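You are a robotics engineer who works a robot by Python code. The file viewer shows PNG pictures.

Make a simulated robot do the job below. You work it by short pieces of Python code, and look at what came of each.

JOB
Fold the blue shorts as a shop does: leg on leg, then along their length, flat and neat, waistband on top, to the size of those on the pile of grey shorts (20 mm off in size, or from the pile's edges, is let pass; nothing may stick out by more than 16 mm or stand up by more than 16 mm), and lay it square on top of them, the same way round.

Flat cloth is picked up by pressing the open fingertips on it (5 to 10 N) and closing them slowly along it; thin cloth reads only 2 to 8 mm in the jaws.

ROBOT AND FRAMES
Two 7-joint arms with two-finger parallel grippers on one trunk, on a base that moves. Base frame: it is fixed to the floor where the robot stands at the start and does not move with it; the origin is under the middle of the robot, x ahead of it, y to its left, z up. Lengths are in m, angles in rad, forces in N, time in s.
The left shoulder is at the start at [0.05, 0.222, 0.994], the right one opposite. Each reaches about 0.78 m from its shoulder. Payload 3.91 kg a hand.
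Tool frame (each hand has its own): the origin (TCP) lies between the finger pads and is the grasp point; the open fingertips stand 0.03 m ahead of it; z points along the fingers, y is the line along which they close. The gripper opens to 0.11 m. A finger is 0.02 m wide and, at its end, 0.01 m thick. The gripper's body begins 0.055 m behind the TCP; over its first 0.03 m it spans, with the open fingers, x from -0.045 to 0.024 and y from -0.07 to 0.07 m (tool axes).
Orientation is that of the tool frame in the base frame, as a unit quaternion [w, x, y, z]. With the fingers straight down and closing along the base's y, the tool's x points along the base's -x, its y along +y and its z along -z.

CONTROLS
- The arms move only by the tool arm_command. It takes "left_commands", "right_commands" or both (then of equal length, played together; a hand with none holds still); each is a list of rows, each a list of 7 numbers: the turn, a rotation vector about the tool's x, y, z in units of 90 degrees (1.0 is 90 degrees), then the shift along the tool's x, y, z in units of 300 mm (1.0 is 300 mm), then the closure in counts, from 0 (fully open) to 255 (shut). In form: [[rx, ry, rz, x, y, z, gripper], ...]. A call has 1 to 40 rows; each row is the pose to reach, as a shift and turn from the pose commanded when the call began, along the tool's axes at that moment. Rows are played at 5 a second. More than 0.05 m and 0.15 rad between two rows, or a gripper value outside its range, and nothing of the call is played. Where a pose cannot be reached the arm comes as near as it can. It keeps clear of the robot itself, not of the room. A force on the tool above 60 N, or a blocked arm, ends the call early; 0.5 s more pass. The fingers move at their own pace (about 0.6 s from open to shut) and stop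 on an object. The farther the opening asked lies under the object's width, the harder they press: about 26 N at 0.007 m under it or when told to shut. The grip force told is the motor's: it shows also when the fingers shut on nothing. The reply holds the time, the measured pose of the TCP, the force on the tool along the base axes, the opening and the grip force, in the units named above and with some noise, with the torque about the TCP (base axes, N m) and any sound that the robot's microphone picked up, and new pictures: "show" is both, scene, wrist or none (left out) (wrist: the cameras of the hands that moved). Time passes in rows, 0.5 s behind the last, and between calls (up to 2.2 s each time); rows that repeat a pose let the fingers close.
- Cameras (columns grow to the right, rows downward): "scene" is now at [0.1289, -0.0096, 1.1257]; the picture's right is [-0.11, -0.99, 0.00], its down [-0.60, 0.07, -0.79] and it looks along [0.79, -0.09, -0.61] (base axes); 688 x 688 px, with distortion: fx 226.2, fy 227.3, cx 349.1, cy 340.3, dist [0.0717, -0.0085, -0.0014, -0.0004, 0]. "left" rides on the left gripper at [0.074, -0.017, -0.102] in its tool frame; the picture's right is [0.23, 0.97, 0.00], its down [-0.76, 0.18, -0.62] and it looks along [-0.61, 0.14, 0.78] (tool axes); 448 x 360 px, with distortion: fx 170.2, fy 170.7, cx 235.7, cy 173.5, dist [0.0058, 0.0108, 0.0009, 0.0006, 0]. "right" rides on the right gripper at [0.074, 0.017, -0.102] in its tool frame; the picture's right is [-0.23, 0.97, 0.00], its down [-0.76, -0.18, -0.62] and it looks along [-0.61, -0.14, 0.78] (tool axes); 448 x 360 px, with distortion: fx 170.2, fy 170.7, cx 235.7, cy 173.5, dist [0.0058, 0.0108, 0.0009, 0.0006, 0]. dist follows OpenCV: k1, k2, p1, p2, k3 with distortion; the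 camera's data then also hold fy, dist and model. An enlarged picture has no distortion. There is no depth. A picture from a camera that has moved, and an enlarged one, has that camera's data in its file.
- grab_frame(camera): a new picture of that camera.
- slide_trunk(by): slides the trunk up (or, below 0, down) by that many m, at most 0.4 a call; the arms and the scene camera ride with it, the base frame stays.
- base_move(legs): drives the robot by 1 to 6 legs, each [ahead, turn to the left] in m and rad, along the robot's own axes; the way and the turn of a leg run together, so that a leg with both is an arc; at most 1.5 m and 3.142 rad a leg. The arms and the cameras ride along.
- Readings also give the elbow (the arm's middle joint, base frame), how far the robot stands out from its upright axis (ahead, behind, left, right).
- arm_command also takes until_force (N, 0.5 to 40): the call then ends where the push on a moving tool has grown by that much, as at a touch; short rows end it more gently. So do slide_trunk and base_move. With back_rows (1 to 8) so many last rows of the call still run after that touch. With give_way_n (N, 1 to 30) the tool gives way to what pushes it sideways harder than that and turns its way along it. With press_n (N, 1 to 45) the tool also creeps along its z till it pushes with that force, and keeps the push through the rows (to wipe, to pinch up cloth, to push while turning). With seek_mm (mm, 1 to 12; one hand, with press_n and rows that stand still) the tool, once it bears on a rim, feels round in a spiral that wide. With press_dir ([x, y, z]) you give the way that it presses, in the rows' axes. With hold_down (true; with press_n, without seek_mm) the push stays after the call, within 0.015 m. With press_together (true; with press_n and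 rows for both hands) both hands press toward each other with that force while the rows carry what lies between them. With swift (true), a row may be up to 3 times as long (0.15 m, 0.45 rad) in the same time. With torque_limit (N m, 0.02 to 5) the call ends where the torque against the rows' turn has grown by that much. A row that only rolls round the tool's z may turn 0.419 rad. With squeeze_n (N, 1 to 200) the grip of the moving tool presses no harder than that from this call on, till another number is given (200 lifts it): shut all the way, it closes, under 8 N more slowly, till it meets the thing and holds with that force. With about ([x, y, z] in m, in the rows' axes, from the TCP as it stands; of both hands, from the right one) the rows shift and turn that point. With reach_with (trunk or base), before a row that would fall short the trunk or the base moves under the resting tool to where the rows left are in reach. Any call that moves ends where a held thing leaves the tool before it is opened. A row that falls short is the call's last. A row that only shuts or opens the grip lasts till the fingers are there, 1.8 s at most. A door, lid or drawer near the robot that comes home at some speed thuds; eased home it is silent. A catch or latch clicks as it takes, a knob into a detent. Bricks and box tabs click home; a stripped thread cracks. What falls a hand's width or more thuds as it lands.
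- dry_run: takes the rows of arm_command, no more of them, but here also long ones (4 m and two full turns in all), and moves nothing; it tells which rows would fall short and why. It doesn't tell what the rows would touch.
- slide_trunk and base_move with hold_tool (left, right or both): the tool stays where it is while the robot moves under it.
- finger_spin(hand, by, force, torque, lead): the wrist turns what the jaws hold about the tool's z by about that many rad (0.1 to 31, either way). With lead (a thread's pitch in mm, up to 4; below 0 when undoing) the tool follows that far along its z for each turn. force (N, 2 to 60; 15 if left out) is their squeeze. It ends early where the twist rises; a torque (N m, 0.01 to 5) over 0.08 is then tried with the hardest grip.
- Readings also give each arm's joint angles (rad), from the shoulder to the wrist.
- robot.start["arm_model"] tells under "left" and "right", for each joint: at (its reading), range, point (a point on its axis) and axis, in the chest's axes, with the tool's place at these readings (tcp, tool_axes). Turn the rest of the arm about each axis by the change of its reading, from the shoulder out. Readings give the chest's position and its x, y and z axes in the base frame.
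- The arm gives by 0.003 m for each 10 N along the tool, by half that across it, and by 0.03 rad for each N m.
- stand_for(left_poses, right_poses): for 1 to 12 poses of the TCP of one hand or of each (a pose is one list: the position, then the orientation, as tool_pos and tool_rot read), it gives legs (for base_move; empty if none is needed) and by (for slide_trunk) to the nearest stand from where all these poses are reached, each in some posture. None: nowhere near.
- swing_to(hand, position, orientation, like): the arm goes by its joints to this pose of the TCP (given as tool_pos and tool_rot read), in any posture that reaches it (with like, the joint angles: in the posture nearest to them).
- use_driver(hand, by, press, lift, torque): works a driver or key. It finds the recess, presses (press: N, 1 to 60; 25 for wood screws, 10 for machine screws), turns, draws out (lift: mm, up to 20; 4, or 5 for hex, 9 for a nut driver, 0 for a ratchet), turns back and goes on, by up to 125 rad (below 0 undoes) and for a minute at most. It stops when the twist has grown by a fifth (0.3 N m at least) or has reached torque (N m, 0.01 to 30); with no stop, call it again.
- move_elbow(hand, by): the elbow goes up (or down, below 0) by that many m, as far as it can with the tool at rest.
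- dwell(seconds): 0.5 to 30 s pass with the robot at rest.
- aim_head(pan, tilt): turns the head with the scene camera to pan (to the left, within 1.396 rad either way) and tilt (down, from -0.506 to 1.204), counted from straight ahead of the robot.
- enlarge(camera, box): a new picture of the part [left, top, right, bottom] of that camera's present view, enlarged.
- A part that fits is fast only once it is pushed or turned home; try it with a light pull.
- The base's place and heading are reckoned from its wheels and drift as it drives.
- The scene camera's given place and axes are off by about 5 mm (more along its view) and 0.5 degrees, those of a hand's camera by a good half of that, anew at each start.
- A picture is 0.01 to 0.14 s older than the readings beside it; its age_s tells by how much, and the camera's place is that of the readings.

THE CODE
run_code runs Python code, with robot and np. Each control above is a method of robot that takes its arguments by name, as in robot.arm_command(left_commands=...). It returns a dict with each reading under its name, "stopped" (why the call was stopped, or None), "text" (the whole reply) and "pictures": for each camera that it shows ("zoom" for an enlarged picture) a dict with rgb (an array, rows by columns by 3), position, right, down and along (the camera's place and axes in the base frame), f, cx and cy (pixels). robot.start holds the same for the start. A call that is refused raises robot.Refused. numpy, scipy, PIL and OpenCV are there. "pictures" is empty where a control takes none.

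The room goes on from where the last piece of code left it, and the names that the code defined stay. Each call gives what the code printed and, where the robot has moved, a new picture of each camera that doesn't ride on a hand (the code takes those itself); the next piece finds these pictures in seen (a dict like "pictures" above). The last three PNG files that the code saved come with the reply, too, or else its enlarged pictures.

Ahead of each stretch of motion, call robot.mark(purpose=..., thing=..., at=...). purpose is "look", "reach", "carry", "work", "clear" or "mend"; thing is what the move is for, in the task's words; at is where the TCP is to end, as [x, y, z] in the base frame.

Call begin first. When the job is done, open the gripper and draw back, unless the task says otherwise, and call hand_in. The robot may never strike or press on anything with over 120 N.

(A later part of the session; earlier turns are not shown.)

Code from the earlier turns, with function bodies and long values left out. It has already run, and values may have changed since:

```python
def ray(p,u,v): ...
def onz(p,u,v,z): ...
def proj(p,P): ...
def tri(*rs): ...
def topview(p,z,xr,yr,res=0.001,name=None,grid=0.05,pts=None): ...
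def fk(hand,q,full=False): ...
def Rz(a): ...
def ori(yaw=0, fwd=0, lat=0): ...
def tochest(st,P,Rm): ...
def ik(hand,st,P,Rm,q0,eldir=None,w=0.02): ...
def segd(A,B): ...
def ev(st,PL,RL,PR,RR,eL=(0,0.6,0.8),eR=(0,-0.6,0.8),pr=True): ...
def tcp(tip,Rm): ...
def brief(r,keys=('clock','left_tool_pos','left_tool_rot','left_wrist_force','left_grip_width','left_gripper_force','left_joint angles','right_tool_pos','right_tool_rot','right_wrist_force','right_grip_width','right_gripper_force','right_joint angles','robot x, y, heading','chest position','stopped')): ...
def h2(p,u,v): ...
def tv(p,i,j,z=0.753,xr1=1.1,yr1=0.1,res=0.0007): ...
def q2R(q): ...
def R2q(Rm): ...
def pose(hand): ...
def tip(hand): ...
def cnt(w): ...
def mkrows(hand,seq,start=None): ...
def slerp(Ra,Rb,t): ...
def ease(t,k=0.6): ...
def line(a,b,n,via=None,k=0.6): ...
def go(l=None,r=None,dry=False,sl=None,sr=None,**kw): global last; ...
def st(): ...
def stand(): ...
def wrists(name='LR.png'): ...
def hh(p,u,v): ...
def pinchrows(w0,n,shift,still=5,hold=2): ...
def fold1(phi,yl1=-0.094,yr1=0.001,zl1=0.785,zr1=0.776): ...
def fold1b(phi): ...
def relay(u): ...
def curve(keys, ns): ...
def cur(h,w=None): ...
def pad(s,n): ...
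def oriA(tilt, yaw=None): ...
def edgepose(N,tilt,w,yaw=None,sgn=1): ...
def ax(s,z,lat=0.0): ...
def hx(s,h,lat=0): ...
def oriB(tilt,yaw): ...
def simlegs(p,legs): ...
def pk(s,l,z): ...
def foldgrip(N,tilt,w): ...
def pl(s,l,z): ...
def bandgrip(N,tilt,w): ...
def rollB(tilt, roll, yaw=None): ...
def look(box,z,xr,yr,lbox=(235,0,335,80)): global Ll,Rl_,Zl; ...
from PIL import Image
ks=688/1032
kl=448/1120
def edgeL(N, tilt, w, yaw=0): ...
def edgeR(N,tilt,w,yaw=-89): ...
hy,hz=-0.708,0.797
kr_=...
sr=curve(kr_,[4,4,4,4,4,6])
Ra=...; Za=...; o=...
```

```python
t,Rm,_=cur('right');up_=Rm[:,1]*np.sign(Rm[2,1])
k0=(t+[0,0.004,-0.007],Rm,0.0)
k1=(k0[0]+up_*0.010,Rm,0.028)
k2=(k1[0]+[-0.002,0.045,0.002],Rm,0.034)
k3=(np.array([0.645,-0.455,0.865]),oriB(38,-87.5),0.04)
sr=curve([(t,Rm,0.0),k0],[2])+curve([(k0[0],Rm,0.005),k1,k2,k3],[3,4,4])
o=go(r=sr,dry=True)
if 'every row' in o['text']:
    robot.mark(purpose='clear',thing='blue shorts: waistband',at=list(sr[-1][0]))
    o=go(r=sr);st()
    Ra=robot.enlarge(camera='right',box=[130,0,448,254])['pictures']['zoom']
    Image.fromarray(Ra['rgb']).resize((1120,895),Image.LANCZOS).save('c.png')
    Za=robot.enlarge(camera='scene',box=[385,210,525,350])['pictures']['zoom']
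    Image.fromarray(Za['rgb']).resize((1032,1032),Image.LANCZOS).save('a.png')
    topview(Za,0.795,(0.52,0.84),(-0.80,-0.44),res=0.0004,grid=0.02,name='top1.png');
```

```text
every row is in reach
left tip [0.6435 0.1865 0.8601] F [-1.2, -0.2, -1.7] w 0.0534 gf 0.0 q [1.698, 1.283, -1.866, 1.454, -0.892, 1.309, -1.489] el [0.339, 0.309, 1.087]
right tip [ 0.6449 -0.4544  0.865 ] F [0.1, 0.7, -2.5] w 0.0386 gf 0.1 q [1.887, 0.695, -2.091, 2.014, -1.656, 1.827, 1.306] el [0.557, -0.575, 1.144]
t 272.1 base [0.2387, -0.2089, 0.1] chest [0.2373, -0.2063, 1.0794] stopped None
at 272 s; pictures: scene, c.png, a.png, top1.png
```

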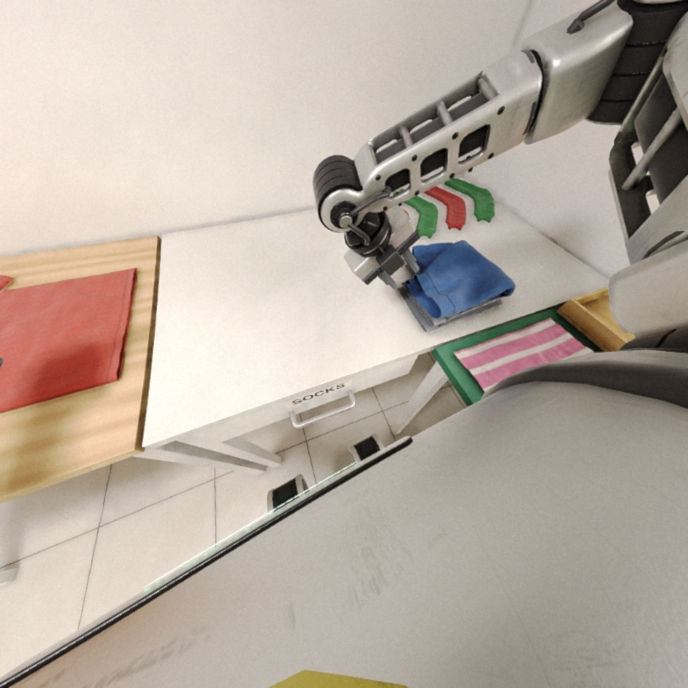

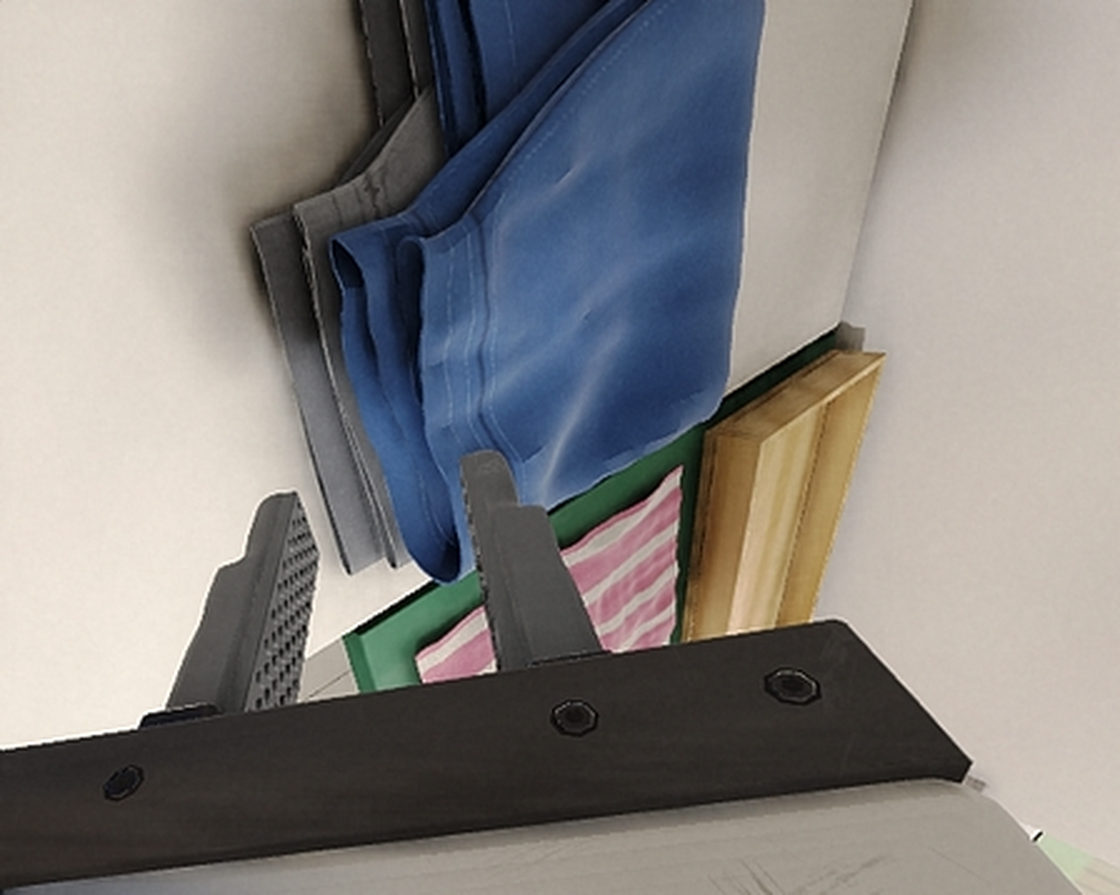

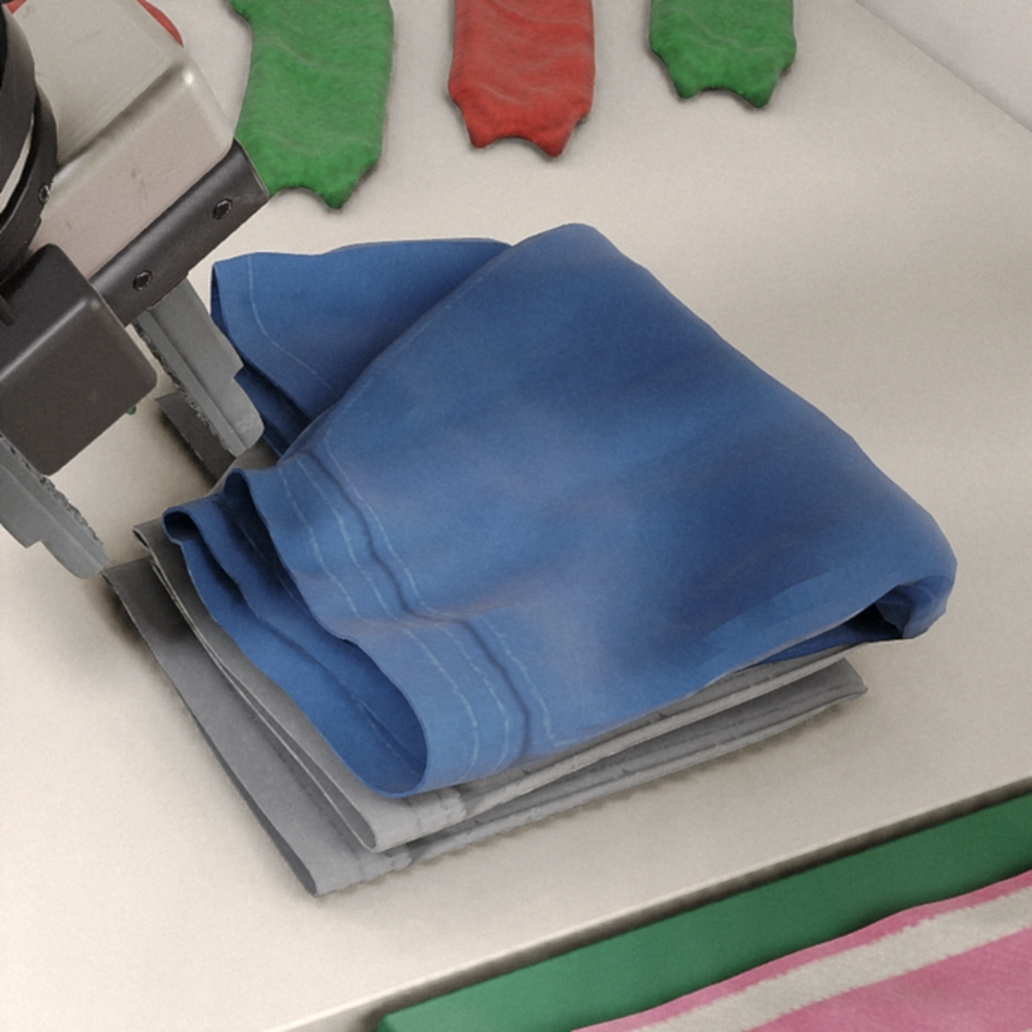

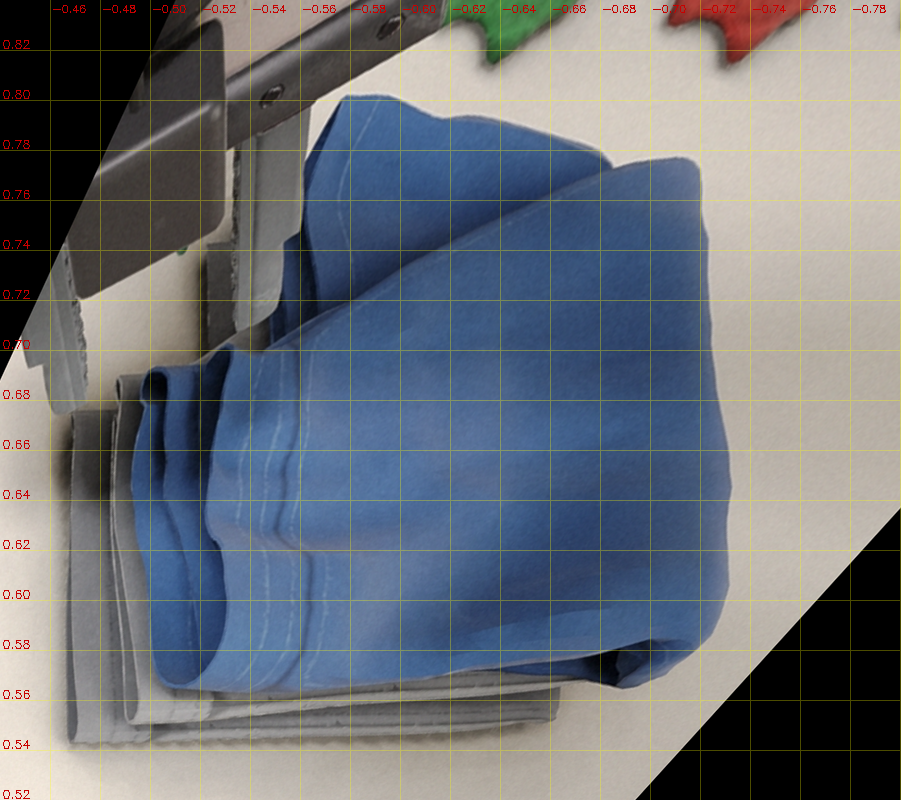

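```python
for n_,u1,u2 in(('T band outer',(170,511),(333,243)),('O band outer',(233,470),(410,238)),('O band kink',(355,641),(425,412)),('O base outer',(300,452),(476,212)),('O base kink',(410,615),(490,410))):
    print(n_,tri(ray(Za,u1[0]*ks,u1[1]*ks),ray(Ra,u2[0]*kl,u2[1]*kl)))
def sil(p,pts,sc,zs=(0.80,0.81,0.82,0.83)):
    for u,v in pts: print((u,v),[onz(p,u*sc,v*sc,zz)[:2].round(3).tolist() for zz in zs])
print('scene fold silhouette');sil(Za,[(590,228),(650,272),(745,360),(850,437),(930,515),(956,565)],ks)
print('right fold silhouette');sil(Ra,[(764,20),(752,150),(738,290),(724,395),(700,425)],kl)
print('band loop scene');sil(Za,[(400,690),(426,750),(400,797),(360,770)],ks,(0.78,0.79,0.80,0.81))
print('band loop right');sil(Ra,[(450,500),(462,560),(445,582),(410,555)],kl,(0.78,0.79,0.80,0.81))
print(Za['position'],Ra['position'])
```

```text
T band outer (array([ 0.6955, -0.5051,  0.791 ]), [0.0002, 0.0002])
O band outer (array([ 0.6922, -0.523 ,  0.8061]), [0.0009, 0.0009])
O band kink (array([ 0.6287, -0.5357,  0.7854]), [0.0, 0.0])
O base outer (array([ 0.6934, -0.5495,  0.8063]), [0.0027, 0.0027])
O base kink (array([ 0.6247, -0.5518,  0.7996]), [0.0044, 0.0044])
scene fold silhouette
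(590, 228) [[0.766, -0.712], [0.755, -0.699], [0.744, -0.687], [0.733, -0.674]]
(650, 272) [[0.737, -0.717], [0.727, -0.704], [0.717, -0.691], [0.706, -0.678]]
(745, 360) [[0.686, -0.718], [0.677, -0.705], [0.668, -0.692], [0.659, -0.679]]
(850, 437) [[0.641, -0.725], [0.634, -0.712], [0.626, -0.699], [0.618, -0.686]]
(930, 515) [[0.603, -0.725], [0.596, -0.712], [0.589, -0.699], [0.582, -0.686]]
(956, 565) [[0.582, -0.717], [0.576, -0.704], [0.569, -0.691], [0.563, -0.678]]
right fold silhouette
(764, 20) [[0.728, -0.736], [0.727, -0.716], [0.726, -0.697], [0.726, -0.677]]
(752, 150) [[0.682, -0.74], [0.684, -0.72], [0.686, -0.701], [0.688, -0.681]]
(738, 290) [[0.621, -0.745], [0.626, -0.725], [0.631, -0.705], [0.636, -0.685]]
(724, 395) [[0.564, -0.746], [0.572, -0.726], [0.581, -0.705], [0.589, -0.685]]
(700, 425) [[0.554, -0.723], [0.563, -0.704], [0.572, -0.685], [0.581, -0.666]]
band loop scene
(400, 690) [[0.61, -0.542], [0.603, -0.534], [0.597, -0.527], [0.59, -0.519]]
(426, 750) [[0.586, -0.537], [0.58, -0.529], [0.574, -0.521], [0.568, -0.514]]
(400, 797) [[0.573, -0.52], [0.568, -0.512], [0.562, -0.505], [0.556, -0.498]]
(360, 770) [[0.587, -0.514], [0.581, -0.507], [0.574, -0.5], [0.568, -0.493]]
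band loop right
(450, 500) [[0.582, -0.547], [0.589, -0.538], [0.595, -0.53], [0.602, -0.522]]
(462, 560) [[0.547, -0.549], [0.556, -0.54], [0.564, -0.532], [0.572, -0.524]]
(445, 582) [[0.541, -0.536], [0.55, -0.528], [0.559, -0.521], [0.567, -0.513]]
(410, 555) [[0.567, -0.519], [0.574, -0.512], [0.581, -0.505], [0.589, -0.498]]
[ 0.3444 -0.2268  1.1827] [ 0.7146 -0.3838  0.9797]
at 272 s; pictures: none, as the robot has not moved
```

```python
Rv=ori(-87.5,0,0)
k0=cur('right')
sr=curve([k0,((0.642,-0.51,0.865),slerp(k0[1],Rv,0.6),0.055),((0.64,-0.558,0.83),Rv,0.06),((0.64,-0.56,0.806),Rv,0.06)],[8,6,2])
o=go(r=sr,dry=True)
if 'every row' in o['text']:
    robot.mark(purpose='work',thing='blue shorts: smooth the top layer toward the waistband',at=[0.64,-0.55,0.82])
    o=go(r=sr)
    o=go(r=curve([cur('right',0.06),((0.64,-0.559,0.782),Rv,0.06)],[6]),until_force=5);st()
    Ra=robot.enlarge(camera='right',box=[60,0,380,256])['pictures']['zoom']
    Image.fromarray(Ra['rgb']).resize((1120,895),Image.LANCZOS).save('c.png')
    Za=robot.enlarge(camera='scene',box=[385,210,525,350])['pictures']['zoom']
    Image.fromarray(Za['rgb']).resize((1032,1032),Image.LANCZOS).save('a.png')
```

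```text
every row is in reach
left tip [0.6432 0.1865 0.86  ] F [-2.3, -0.4, -1.2] w 0.0534 gf 0.0 q [1.696, 1.283, -1.868, 1.454, -0.892, 1.307, -1.491] el [0.339, 0.309, 1.087]
right tip [ 0.6399 -0.5602  0.7953] F [-0.5, 0.3, 0.1] w 0.0597 gf 0.2 q [1.888, 1.415, -2.143, 1.944, -1.623, 1.312, -0.991] el [0.402, -0.706, 1.089]
t 277.5 base [0.2387, -0.2089, 0.1] chest [0.2372, -0.2063, 1.0801] stopped stopped in row 5 (right hand): the force on the tool changed by as much as was asked; the commanded pose now lies on the row's line, as far along as the tool got
at 277 s; pictures: scene, c.png, a.png
```

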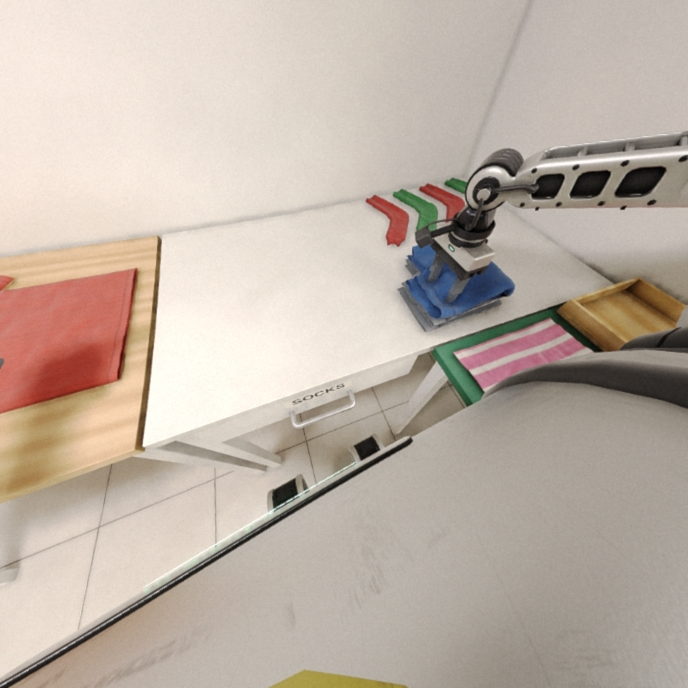

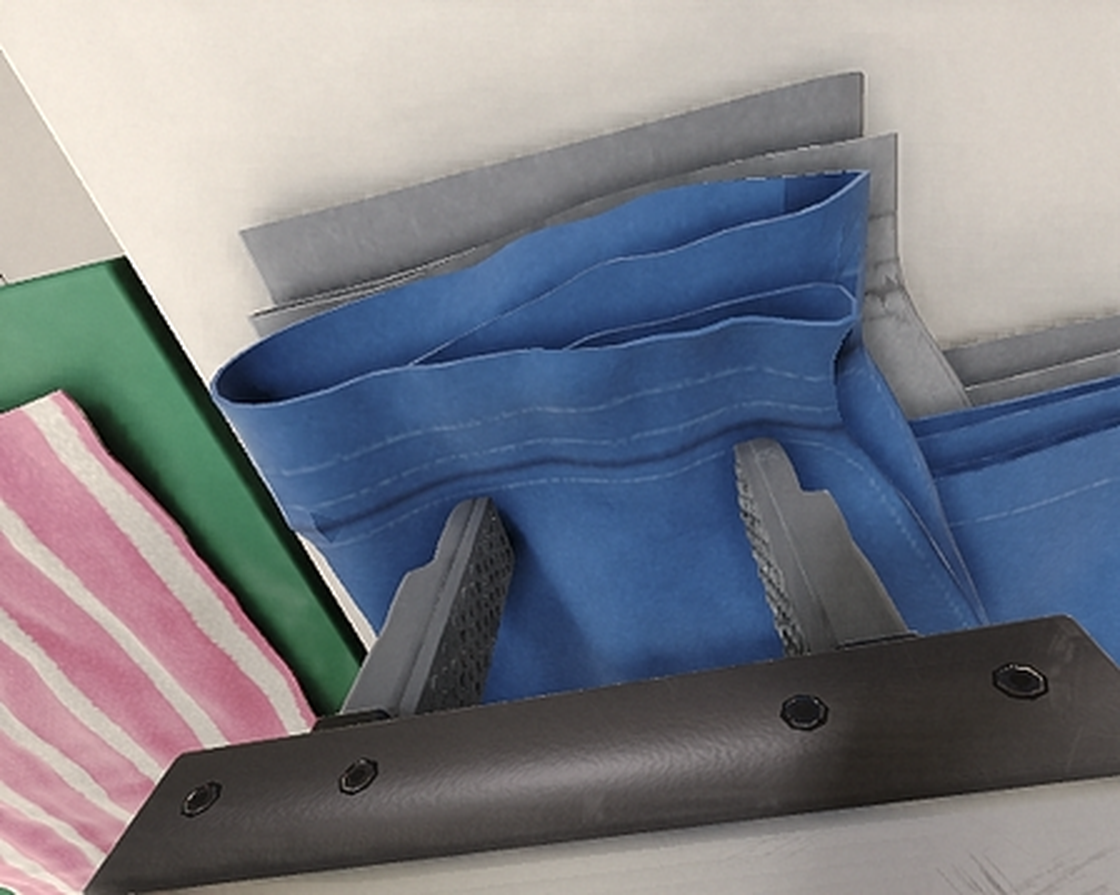

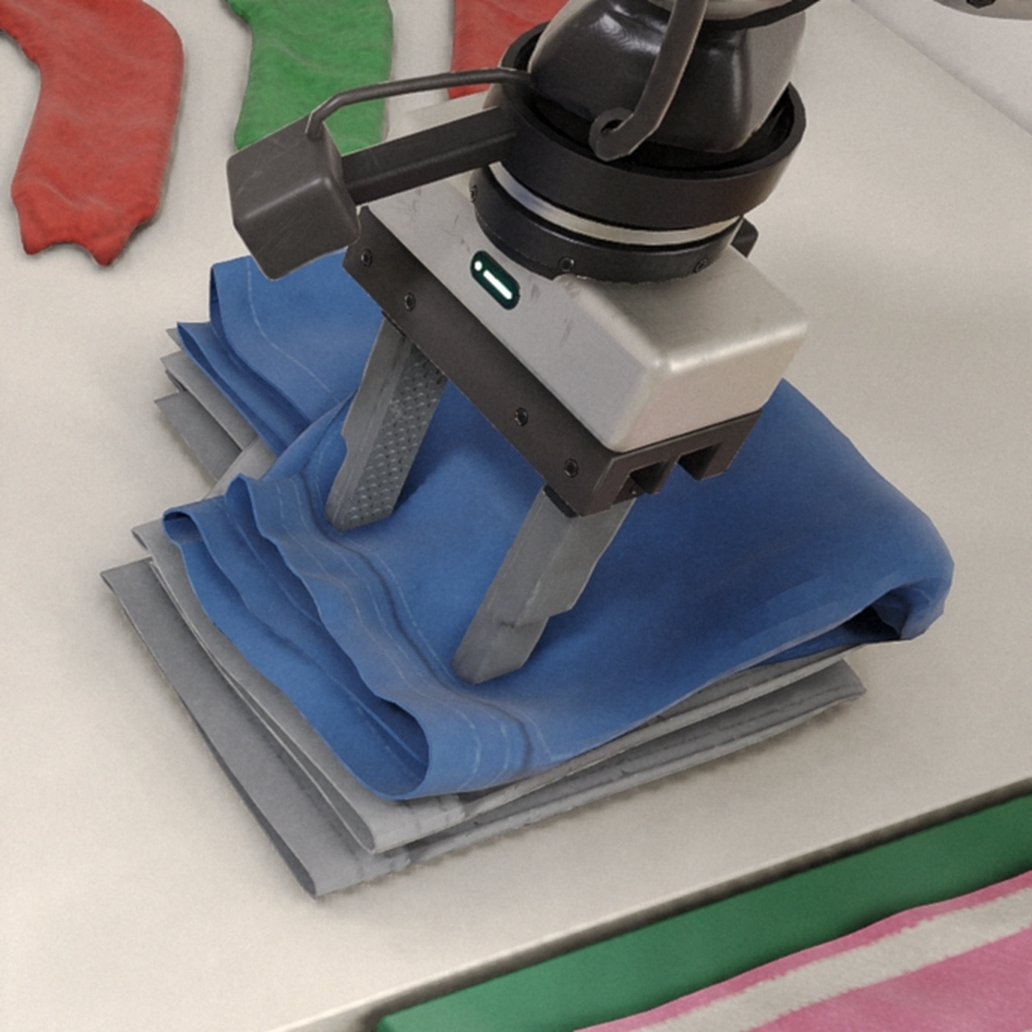

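```python
t=tip('right')
o=go(r=curve([(t,Rv,0.06),(t+[-0.001,0.012,-0.0008],Rv,0.06)],[4]));st()
Ra=robot.enlarge(camera='right',box=[60,0,380,256])['pictures']['zoom']
Image.fromarray(Ra['rgb']).resize((1120,895),Image.LANCZOS).save('c.png')
Za=robot.enlarge(camera='scene',box=[385,210,525,350])['pictures']['zoom']
Image.fromarray(Za['rgb']).resize((1032,1032),Image.LANCZOS).save('a.png')
```

```text
left tip [0.6433 0.1865 0.86  ] F [-2.2, -0.3, -1.1] w 0.0534 gf 0.1 q [1.698, 1.283, -1.868, 1.454, -0.892, 1.307, -1.491] el [0.339, 0.309, 1.087]
right tip [ 0.6388 -0.5481  0.7944] F [1.0, -1.4, 1.4] w 0.0597 gf 0.0 q [1.878, 1.388, -2.138, 1.958, -1.618, 1.309, -0.951] el [0.409, -0.703, 1.091]
t 278.5 base [0.2387, -0.2089, 0.1] chest [0.2373, -0.2063, 1.0801] stopped None
at 280 s; pictures: scene, c.png, a.png
```

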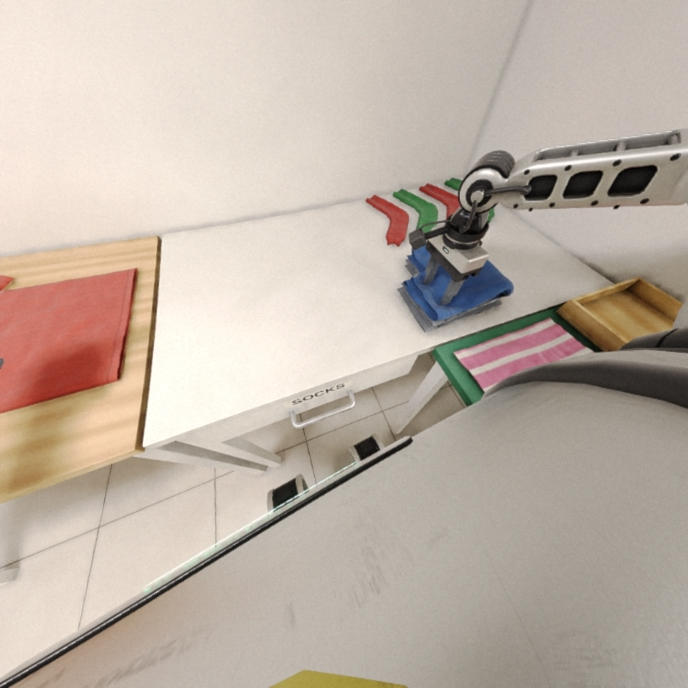

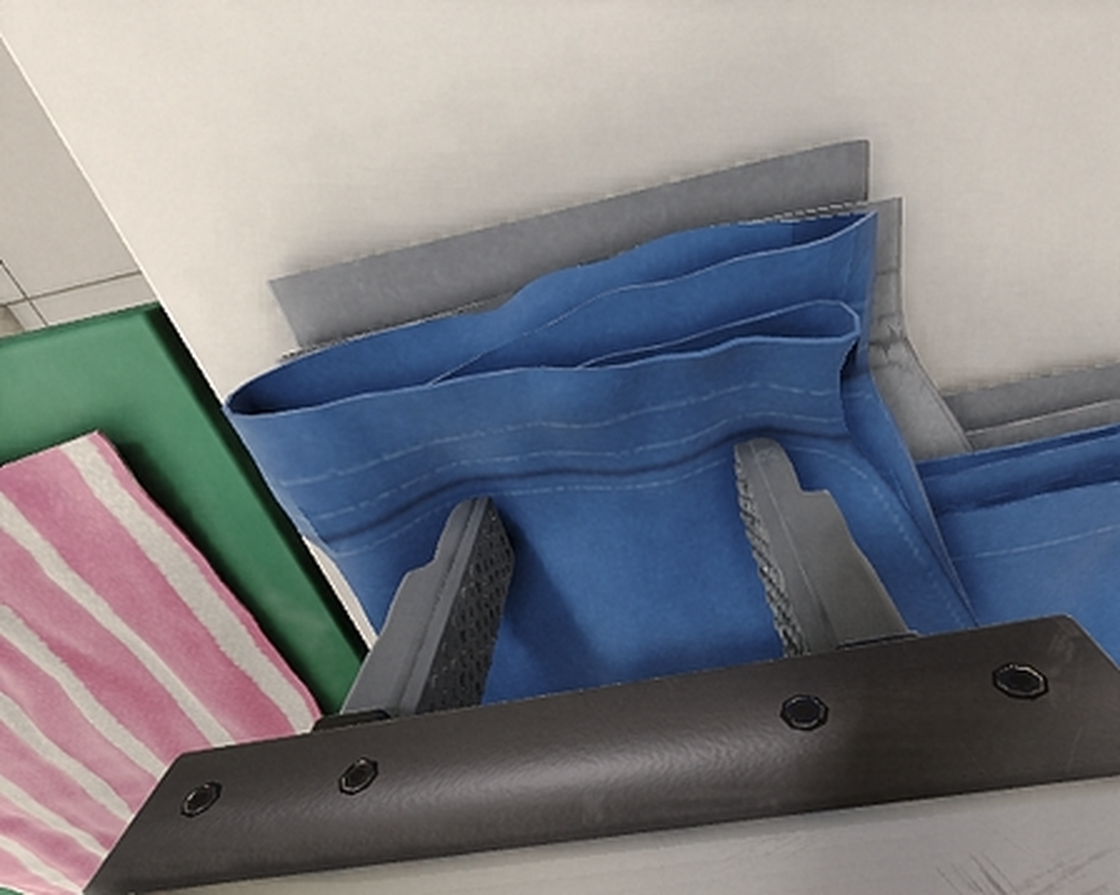

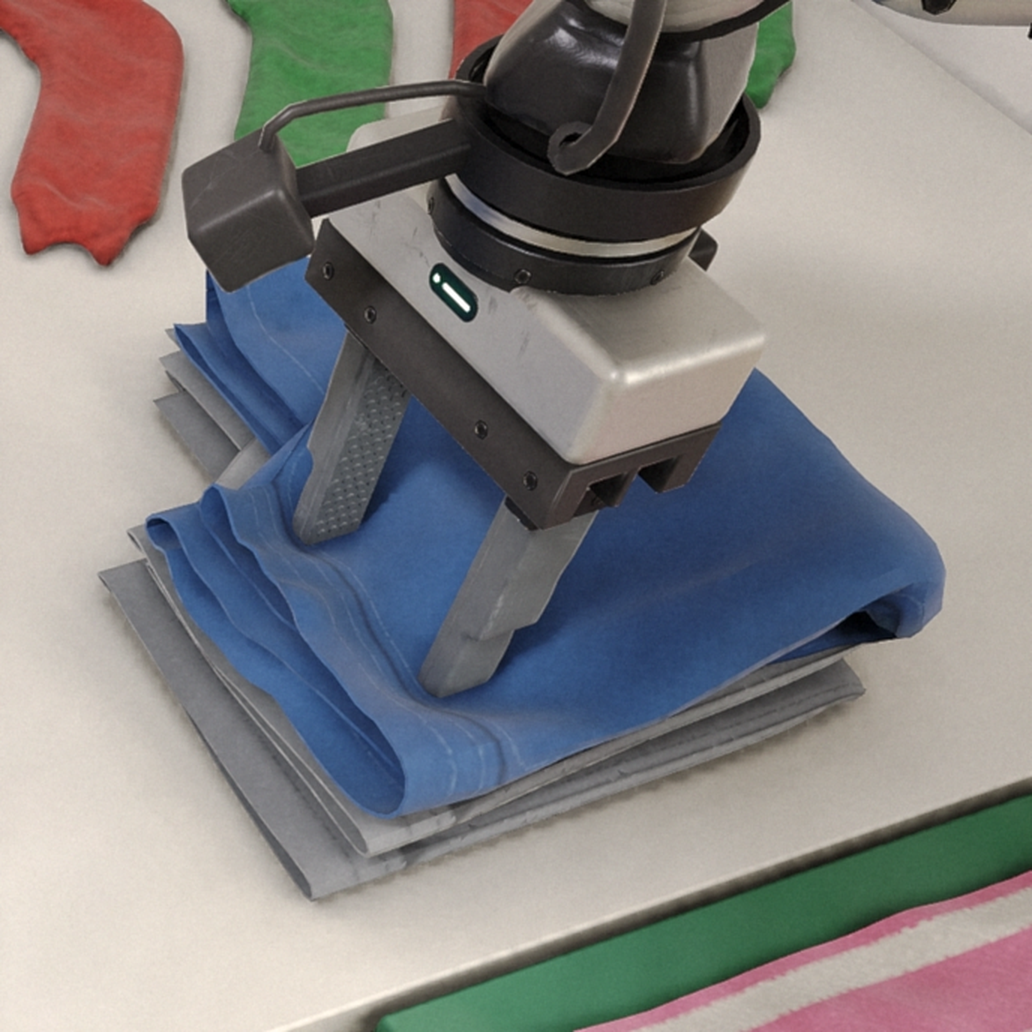

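```python
t=tip('right')
robot.mark(purpose='work',thing='blue shorts: press the waistband flat',at=[0.631,-0.516,0.81])
o=go(r=curve([(t,Rv,0.06),((0.637,-0.545,0.815),Rv,0.065),((0.631,-0.518,0.818),Rv,0.098),((0.631,-0.516,0.795),Rv,0.098)],[2,3,2]))
o=go(r=curve([cur('right',0.098),((0.631,-0.516,0.770),Rv,0.098)],[6]),until_force=14);st()
Ra=robot.enlarge(camera='right',box=[60,0,380,256])['pictures']['zoom']
Image.fromarray(Ra['rgb']).resize((1120,895),Image.LANCZOS).save('c.png')
Za=robot.enlarge(camera='scene',box=[385,210,525,350])['pictures']['zoom']
Image.fromarray(Za['rgb']).resize((1032,1032),Image.LANCZOS).save('a.png')
```

```text
left tip [0.643  0.1867 0.86  ] F [-1.8, -0.3, -1.6] w 0.0534 gf 0.1 q [1.696, 1.283, -1.868, 1.454, -0.892, 1.307, -1.491] el [0.339, 0.309, 1.087]
right tip [ 0.6328 -0.5153  0.7812] F [-1.4, 0.7, 5.0] w 0.0977 gf 0.0 q [1.801, 1.326, -2.112, 2.025, -1.669, 1.262, -0.813] el [0.426, -0.697, 1.09]
t 283.4 base [0.2387, -0.2088, 0.1] chest [0.2368, -0.206, 1.08] stopped stopped in row 6 (right hand): the force on the tool changed by as much as was asked; the commanded pose now lies on the row's line, as far along as the tool got
at 283 s; pictures: scene, c.png, a.png
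```

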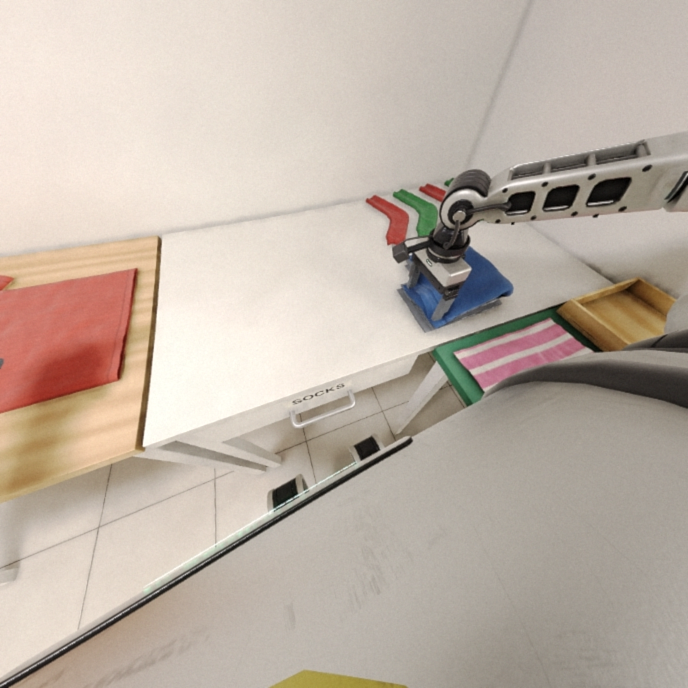

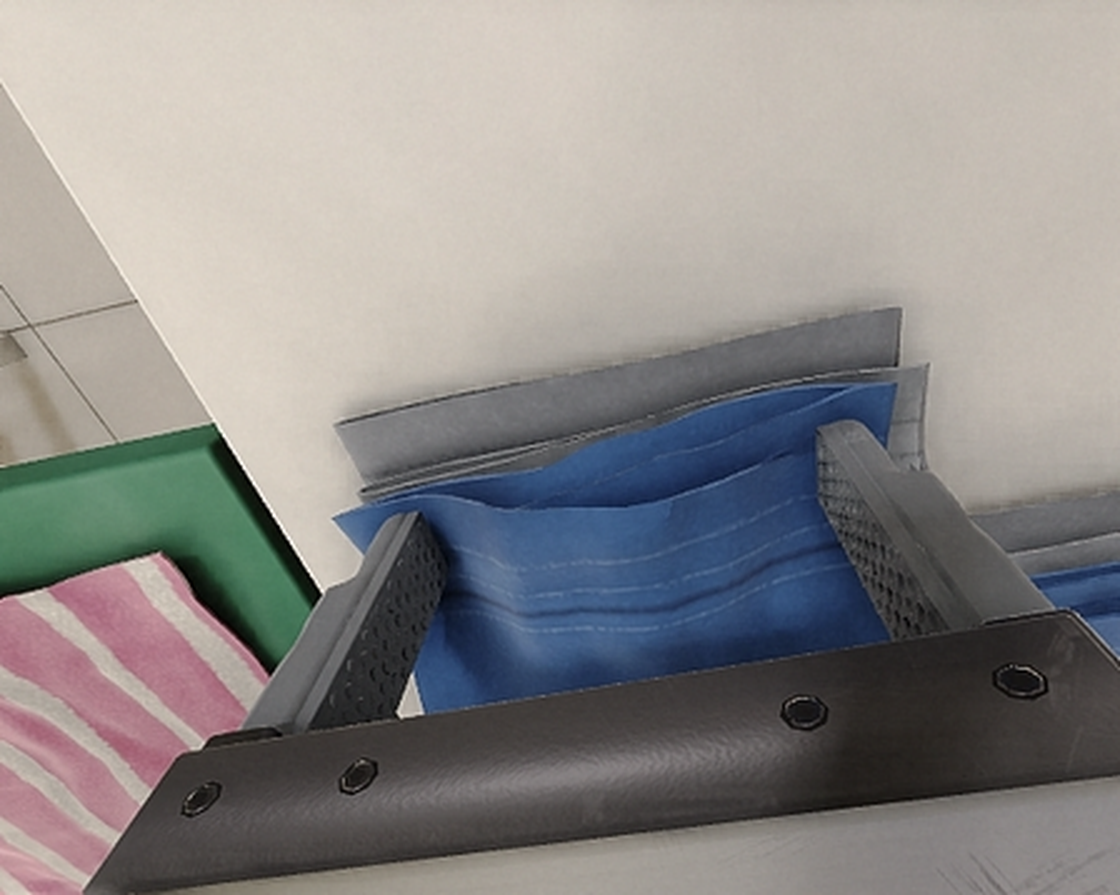

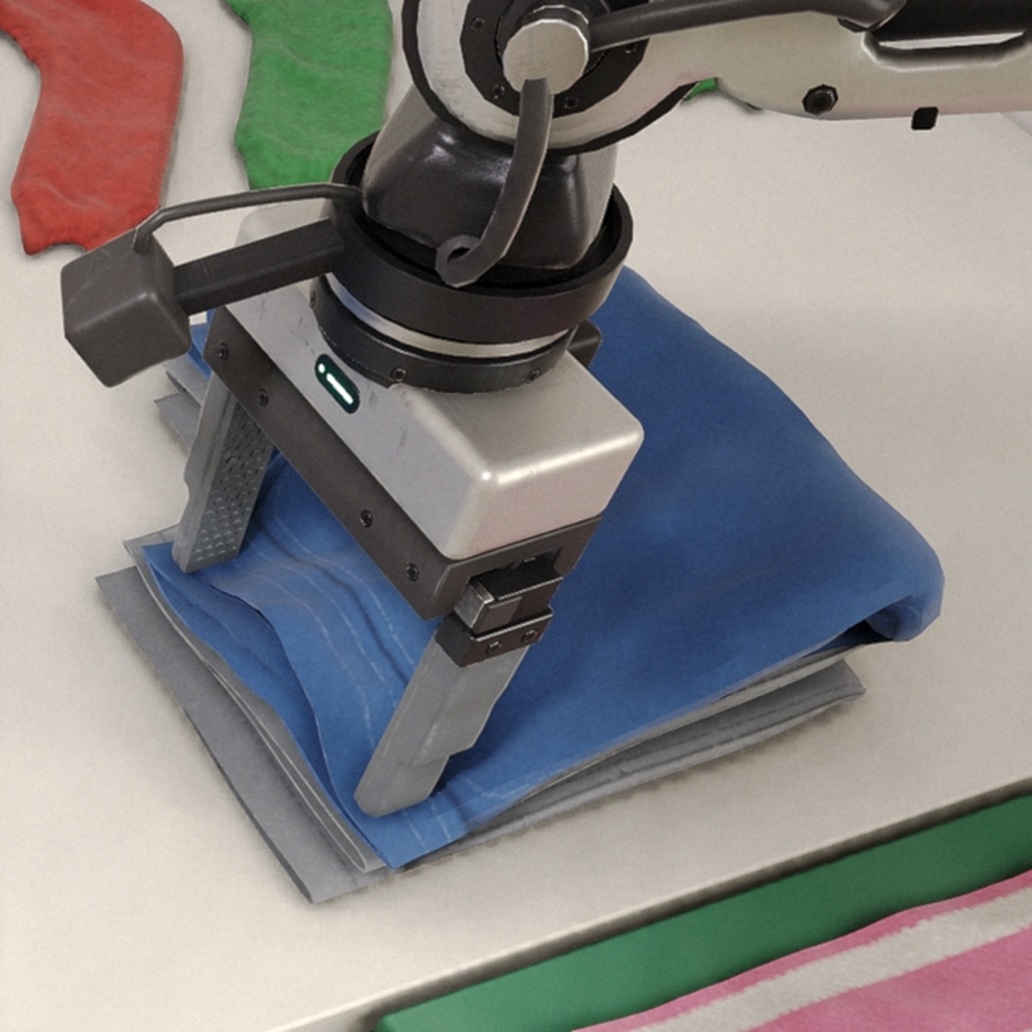

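```python
t=tip('right')
robot.mark(purpose='work',thing='blue shorts: crease the fold',at=[0.64,-0.69,0.83])
o=go(r=curve([(t,Rv,0.098),((0.632,-0.525,0.825),Rv,0.098),((0.637,-0.62,0.855),Rv,0.098),((0.641,-0.688,0.84),Rv,0.098),((0.641,-0.689,0.812),Rv,0.098)],[3,4,4,3]))
o=go(r=curve([cur('right',0.098),((0.641,-0.689,0.785),Rv,0.098)],[6]),until_force=14);st()
Ra=robot.enlarge(camera='right',box=[60,0,380,256])['pictures']['zoom']
Image.fromarray(Ra['rgb']).resize((1120,895),Image.LANCZOS).save('c.png')
Za=robot.enlarge(camera='scene',box=[385,210,525,350])['pictures']['zoom']
Image.fromarray(Za['rgb']).resize((1032,1032),Image.LANCZOS).save('a.png')
```

```text
left tip [0.643  0.1867 0.86  ] F [-2.4, -0.4, -1.8] w 0.0534 gf 0.0 q [1.696, 1.283, -1.868, 1.454, -0.892, 1.307, -1.491] el [0.339, 0.309, 1.087]
right tip [ 0.641  -0.6889  0.7875] F [-1.5, 0.2, 4.7] w 0.0974 gf 0.1 q [1.756, 1.56, -1.997, 1.628, -1.588, 1.33, -1.44] el [0.362, -0.716, 1.076]
t 288.2 base [0.2387, -0.2089, 0.1] chest [0.2369, -0.2061, 1.0802] stopped None
at 288 s; pictures: scene, c.png, a.png
```

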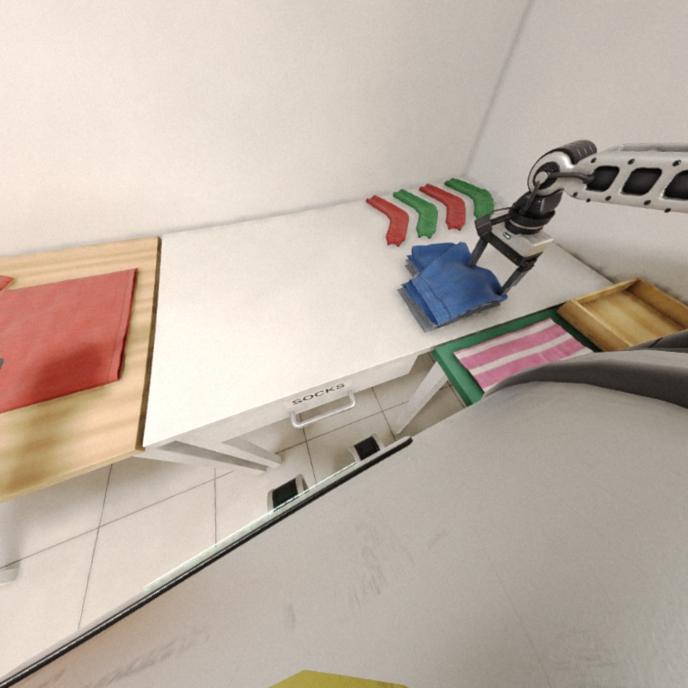

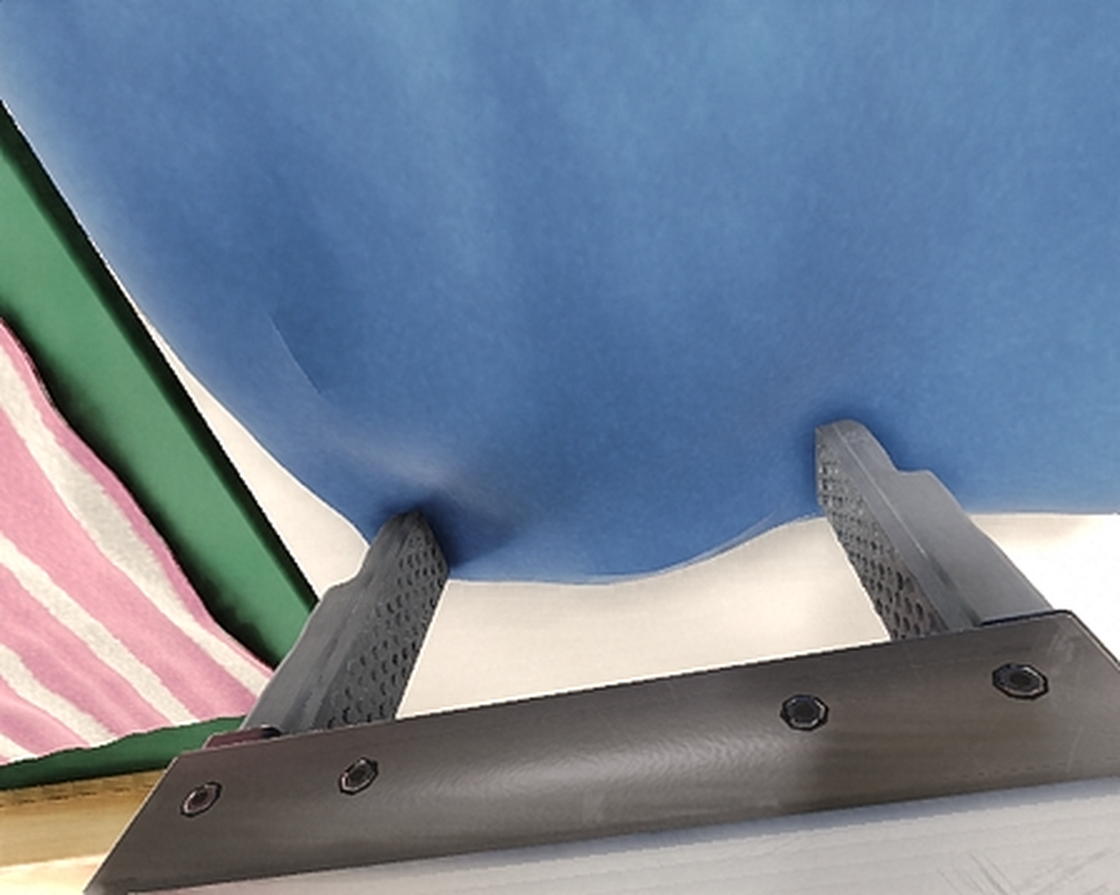

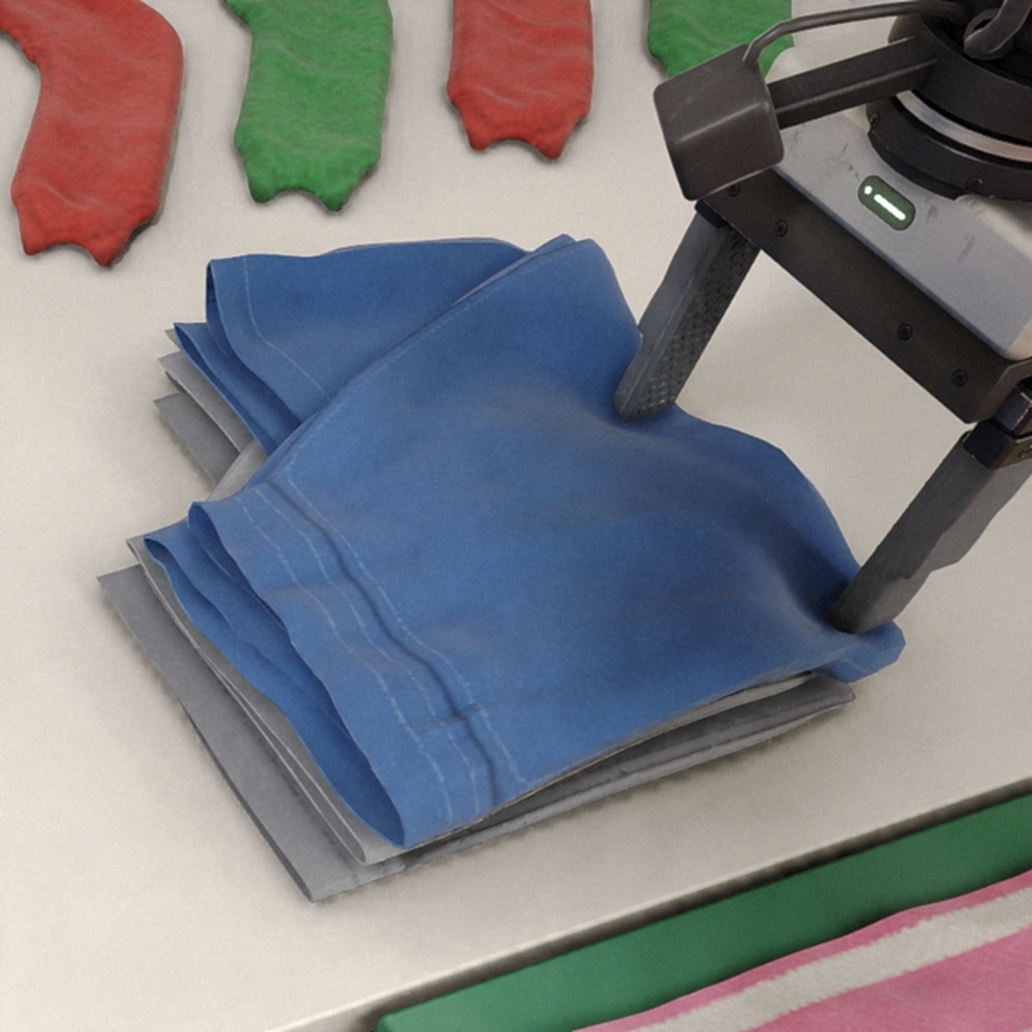

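```python
t=tip('right')
robot.mark(purpose='work',thing='blue shorts: crease the fold',at=[0.695,-0.687,0.82])
o=go(r=curve([(t,Rv,0.098),((0.644,-0.688,0.828),Rv,0.098),((0.69,-0.687,0.833),Rv,0.098),((0.695,-0.687,0.803),Rv,0.098)],[3,3,3]))
o=go(r=curve([cur('right',0.098),((0.695,-0.687,0.784),Rv,0.098)],[5]),until_force=14);st()
Ra=robot.enlarge(camera='right',box=[60,0,380,256])['pictures']['zoom']
Image.fromarray(Ra['rgb']).resize((1120,895),Image.LANCZOS).save('c.png')
Za=robot.enlarge(camera='scene',box=[385,210,525,350])['pictures']['zoom']
Image.fromarray(Za['rgb']).resize((1032,1032),Image.LANCZOS).save('a.png')
```

```text
left tip [0.643  0.1867 0.86  ] F [-1.4, -0.7, -2.2] w 0.0534 gf 0.1 q [1.653, 1.285, -1.817, 1.452, -0.908, 1.311, -1.487] el [0.338, 0.309, 1.086]
right tip [ 0.695  -0.6864  0.7865] F [-1.4, -0.4, 4.8] w 0.0977 gf 0.2 q [1.751, 1.356, -2.053, 1.393, -1.47, 1.278, -1.501] el [0.419, -0.7, 1.088]
t 292.0 base [0.2387, -0.2089, 0.1] chest [0.2369, -0.206, 1.0826] stopped None
at 292 s; pictures: scene, c.png, a.png
```

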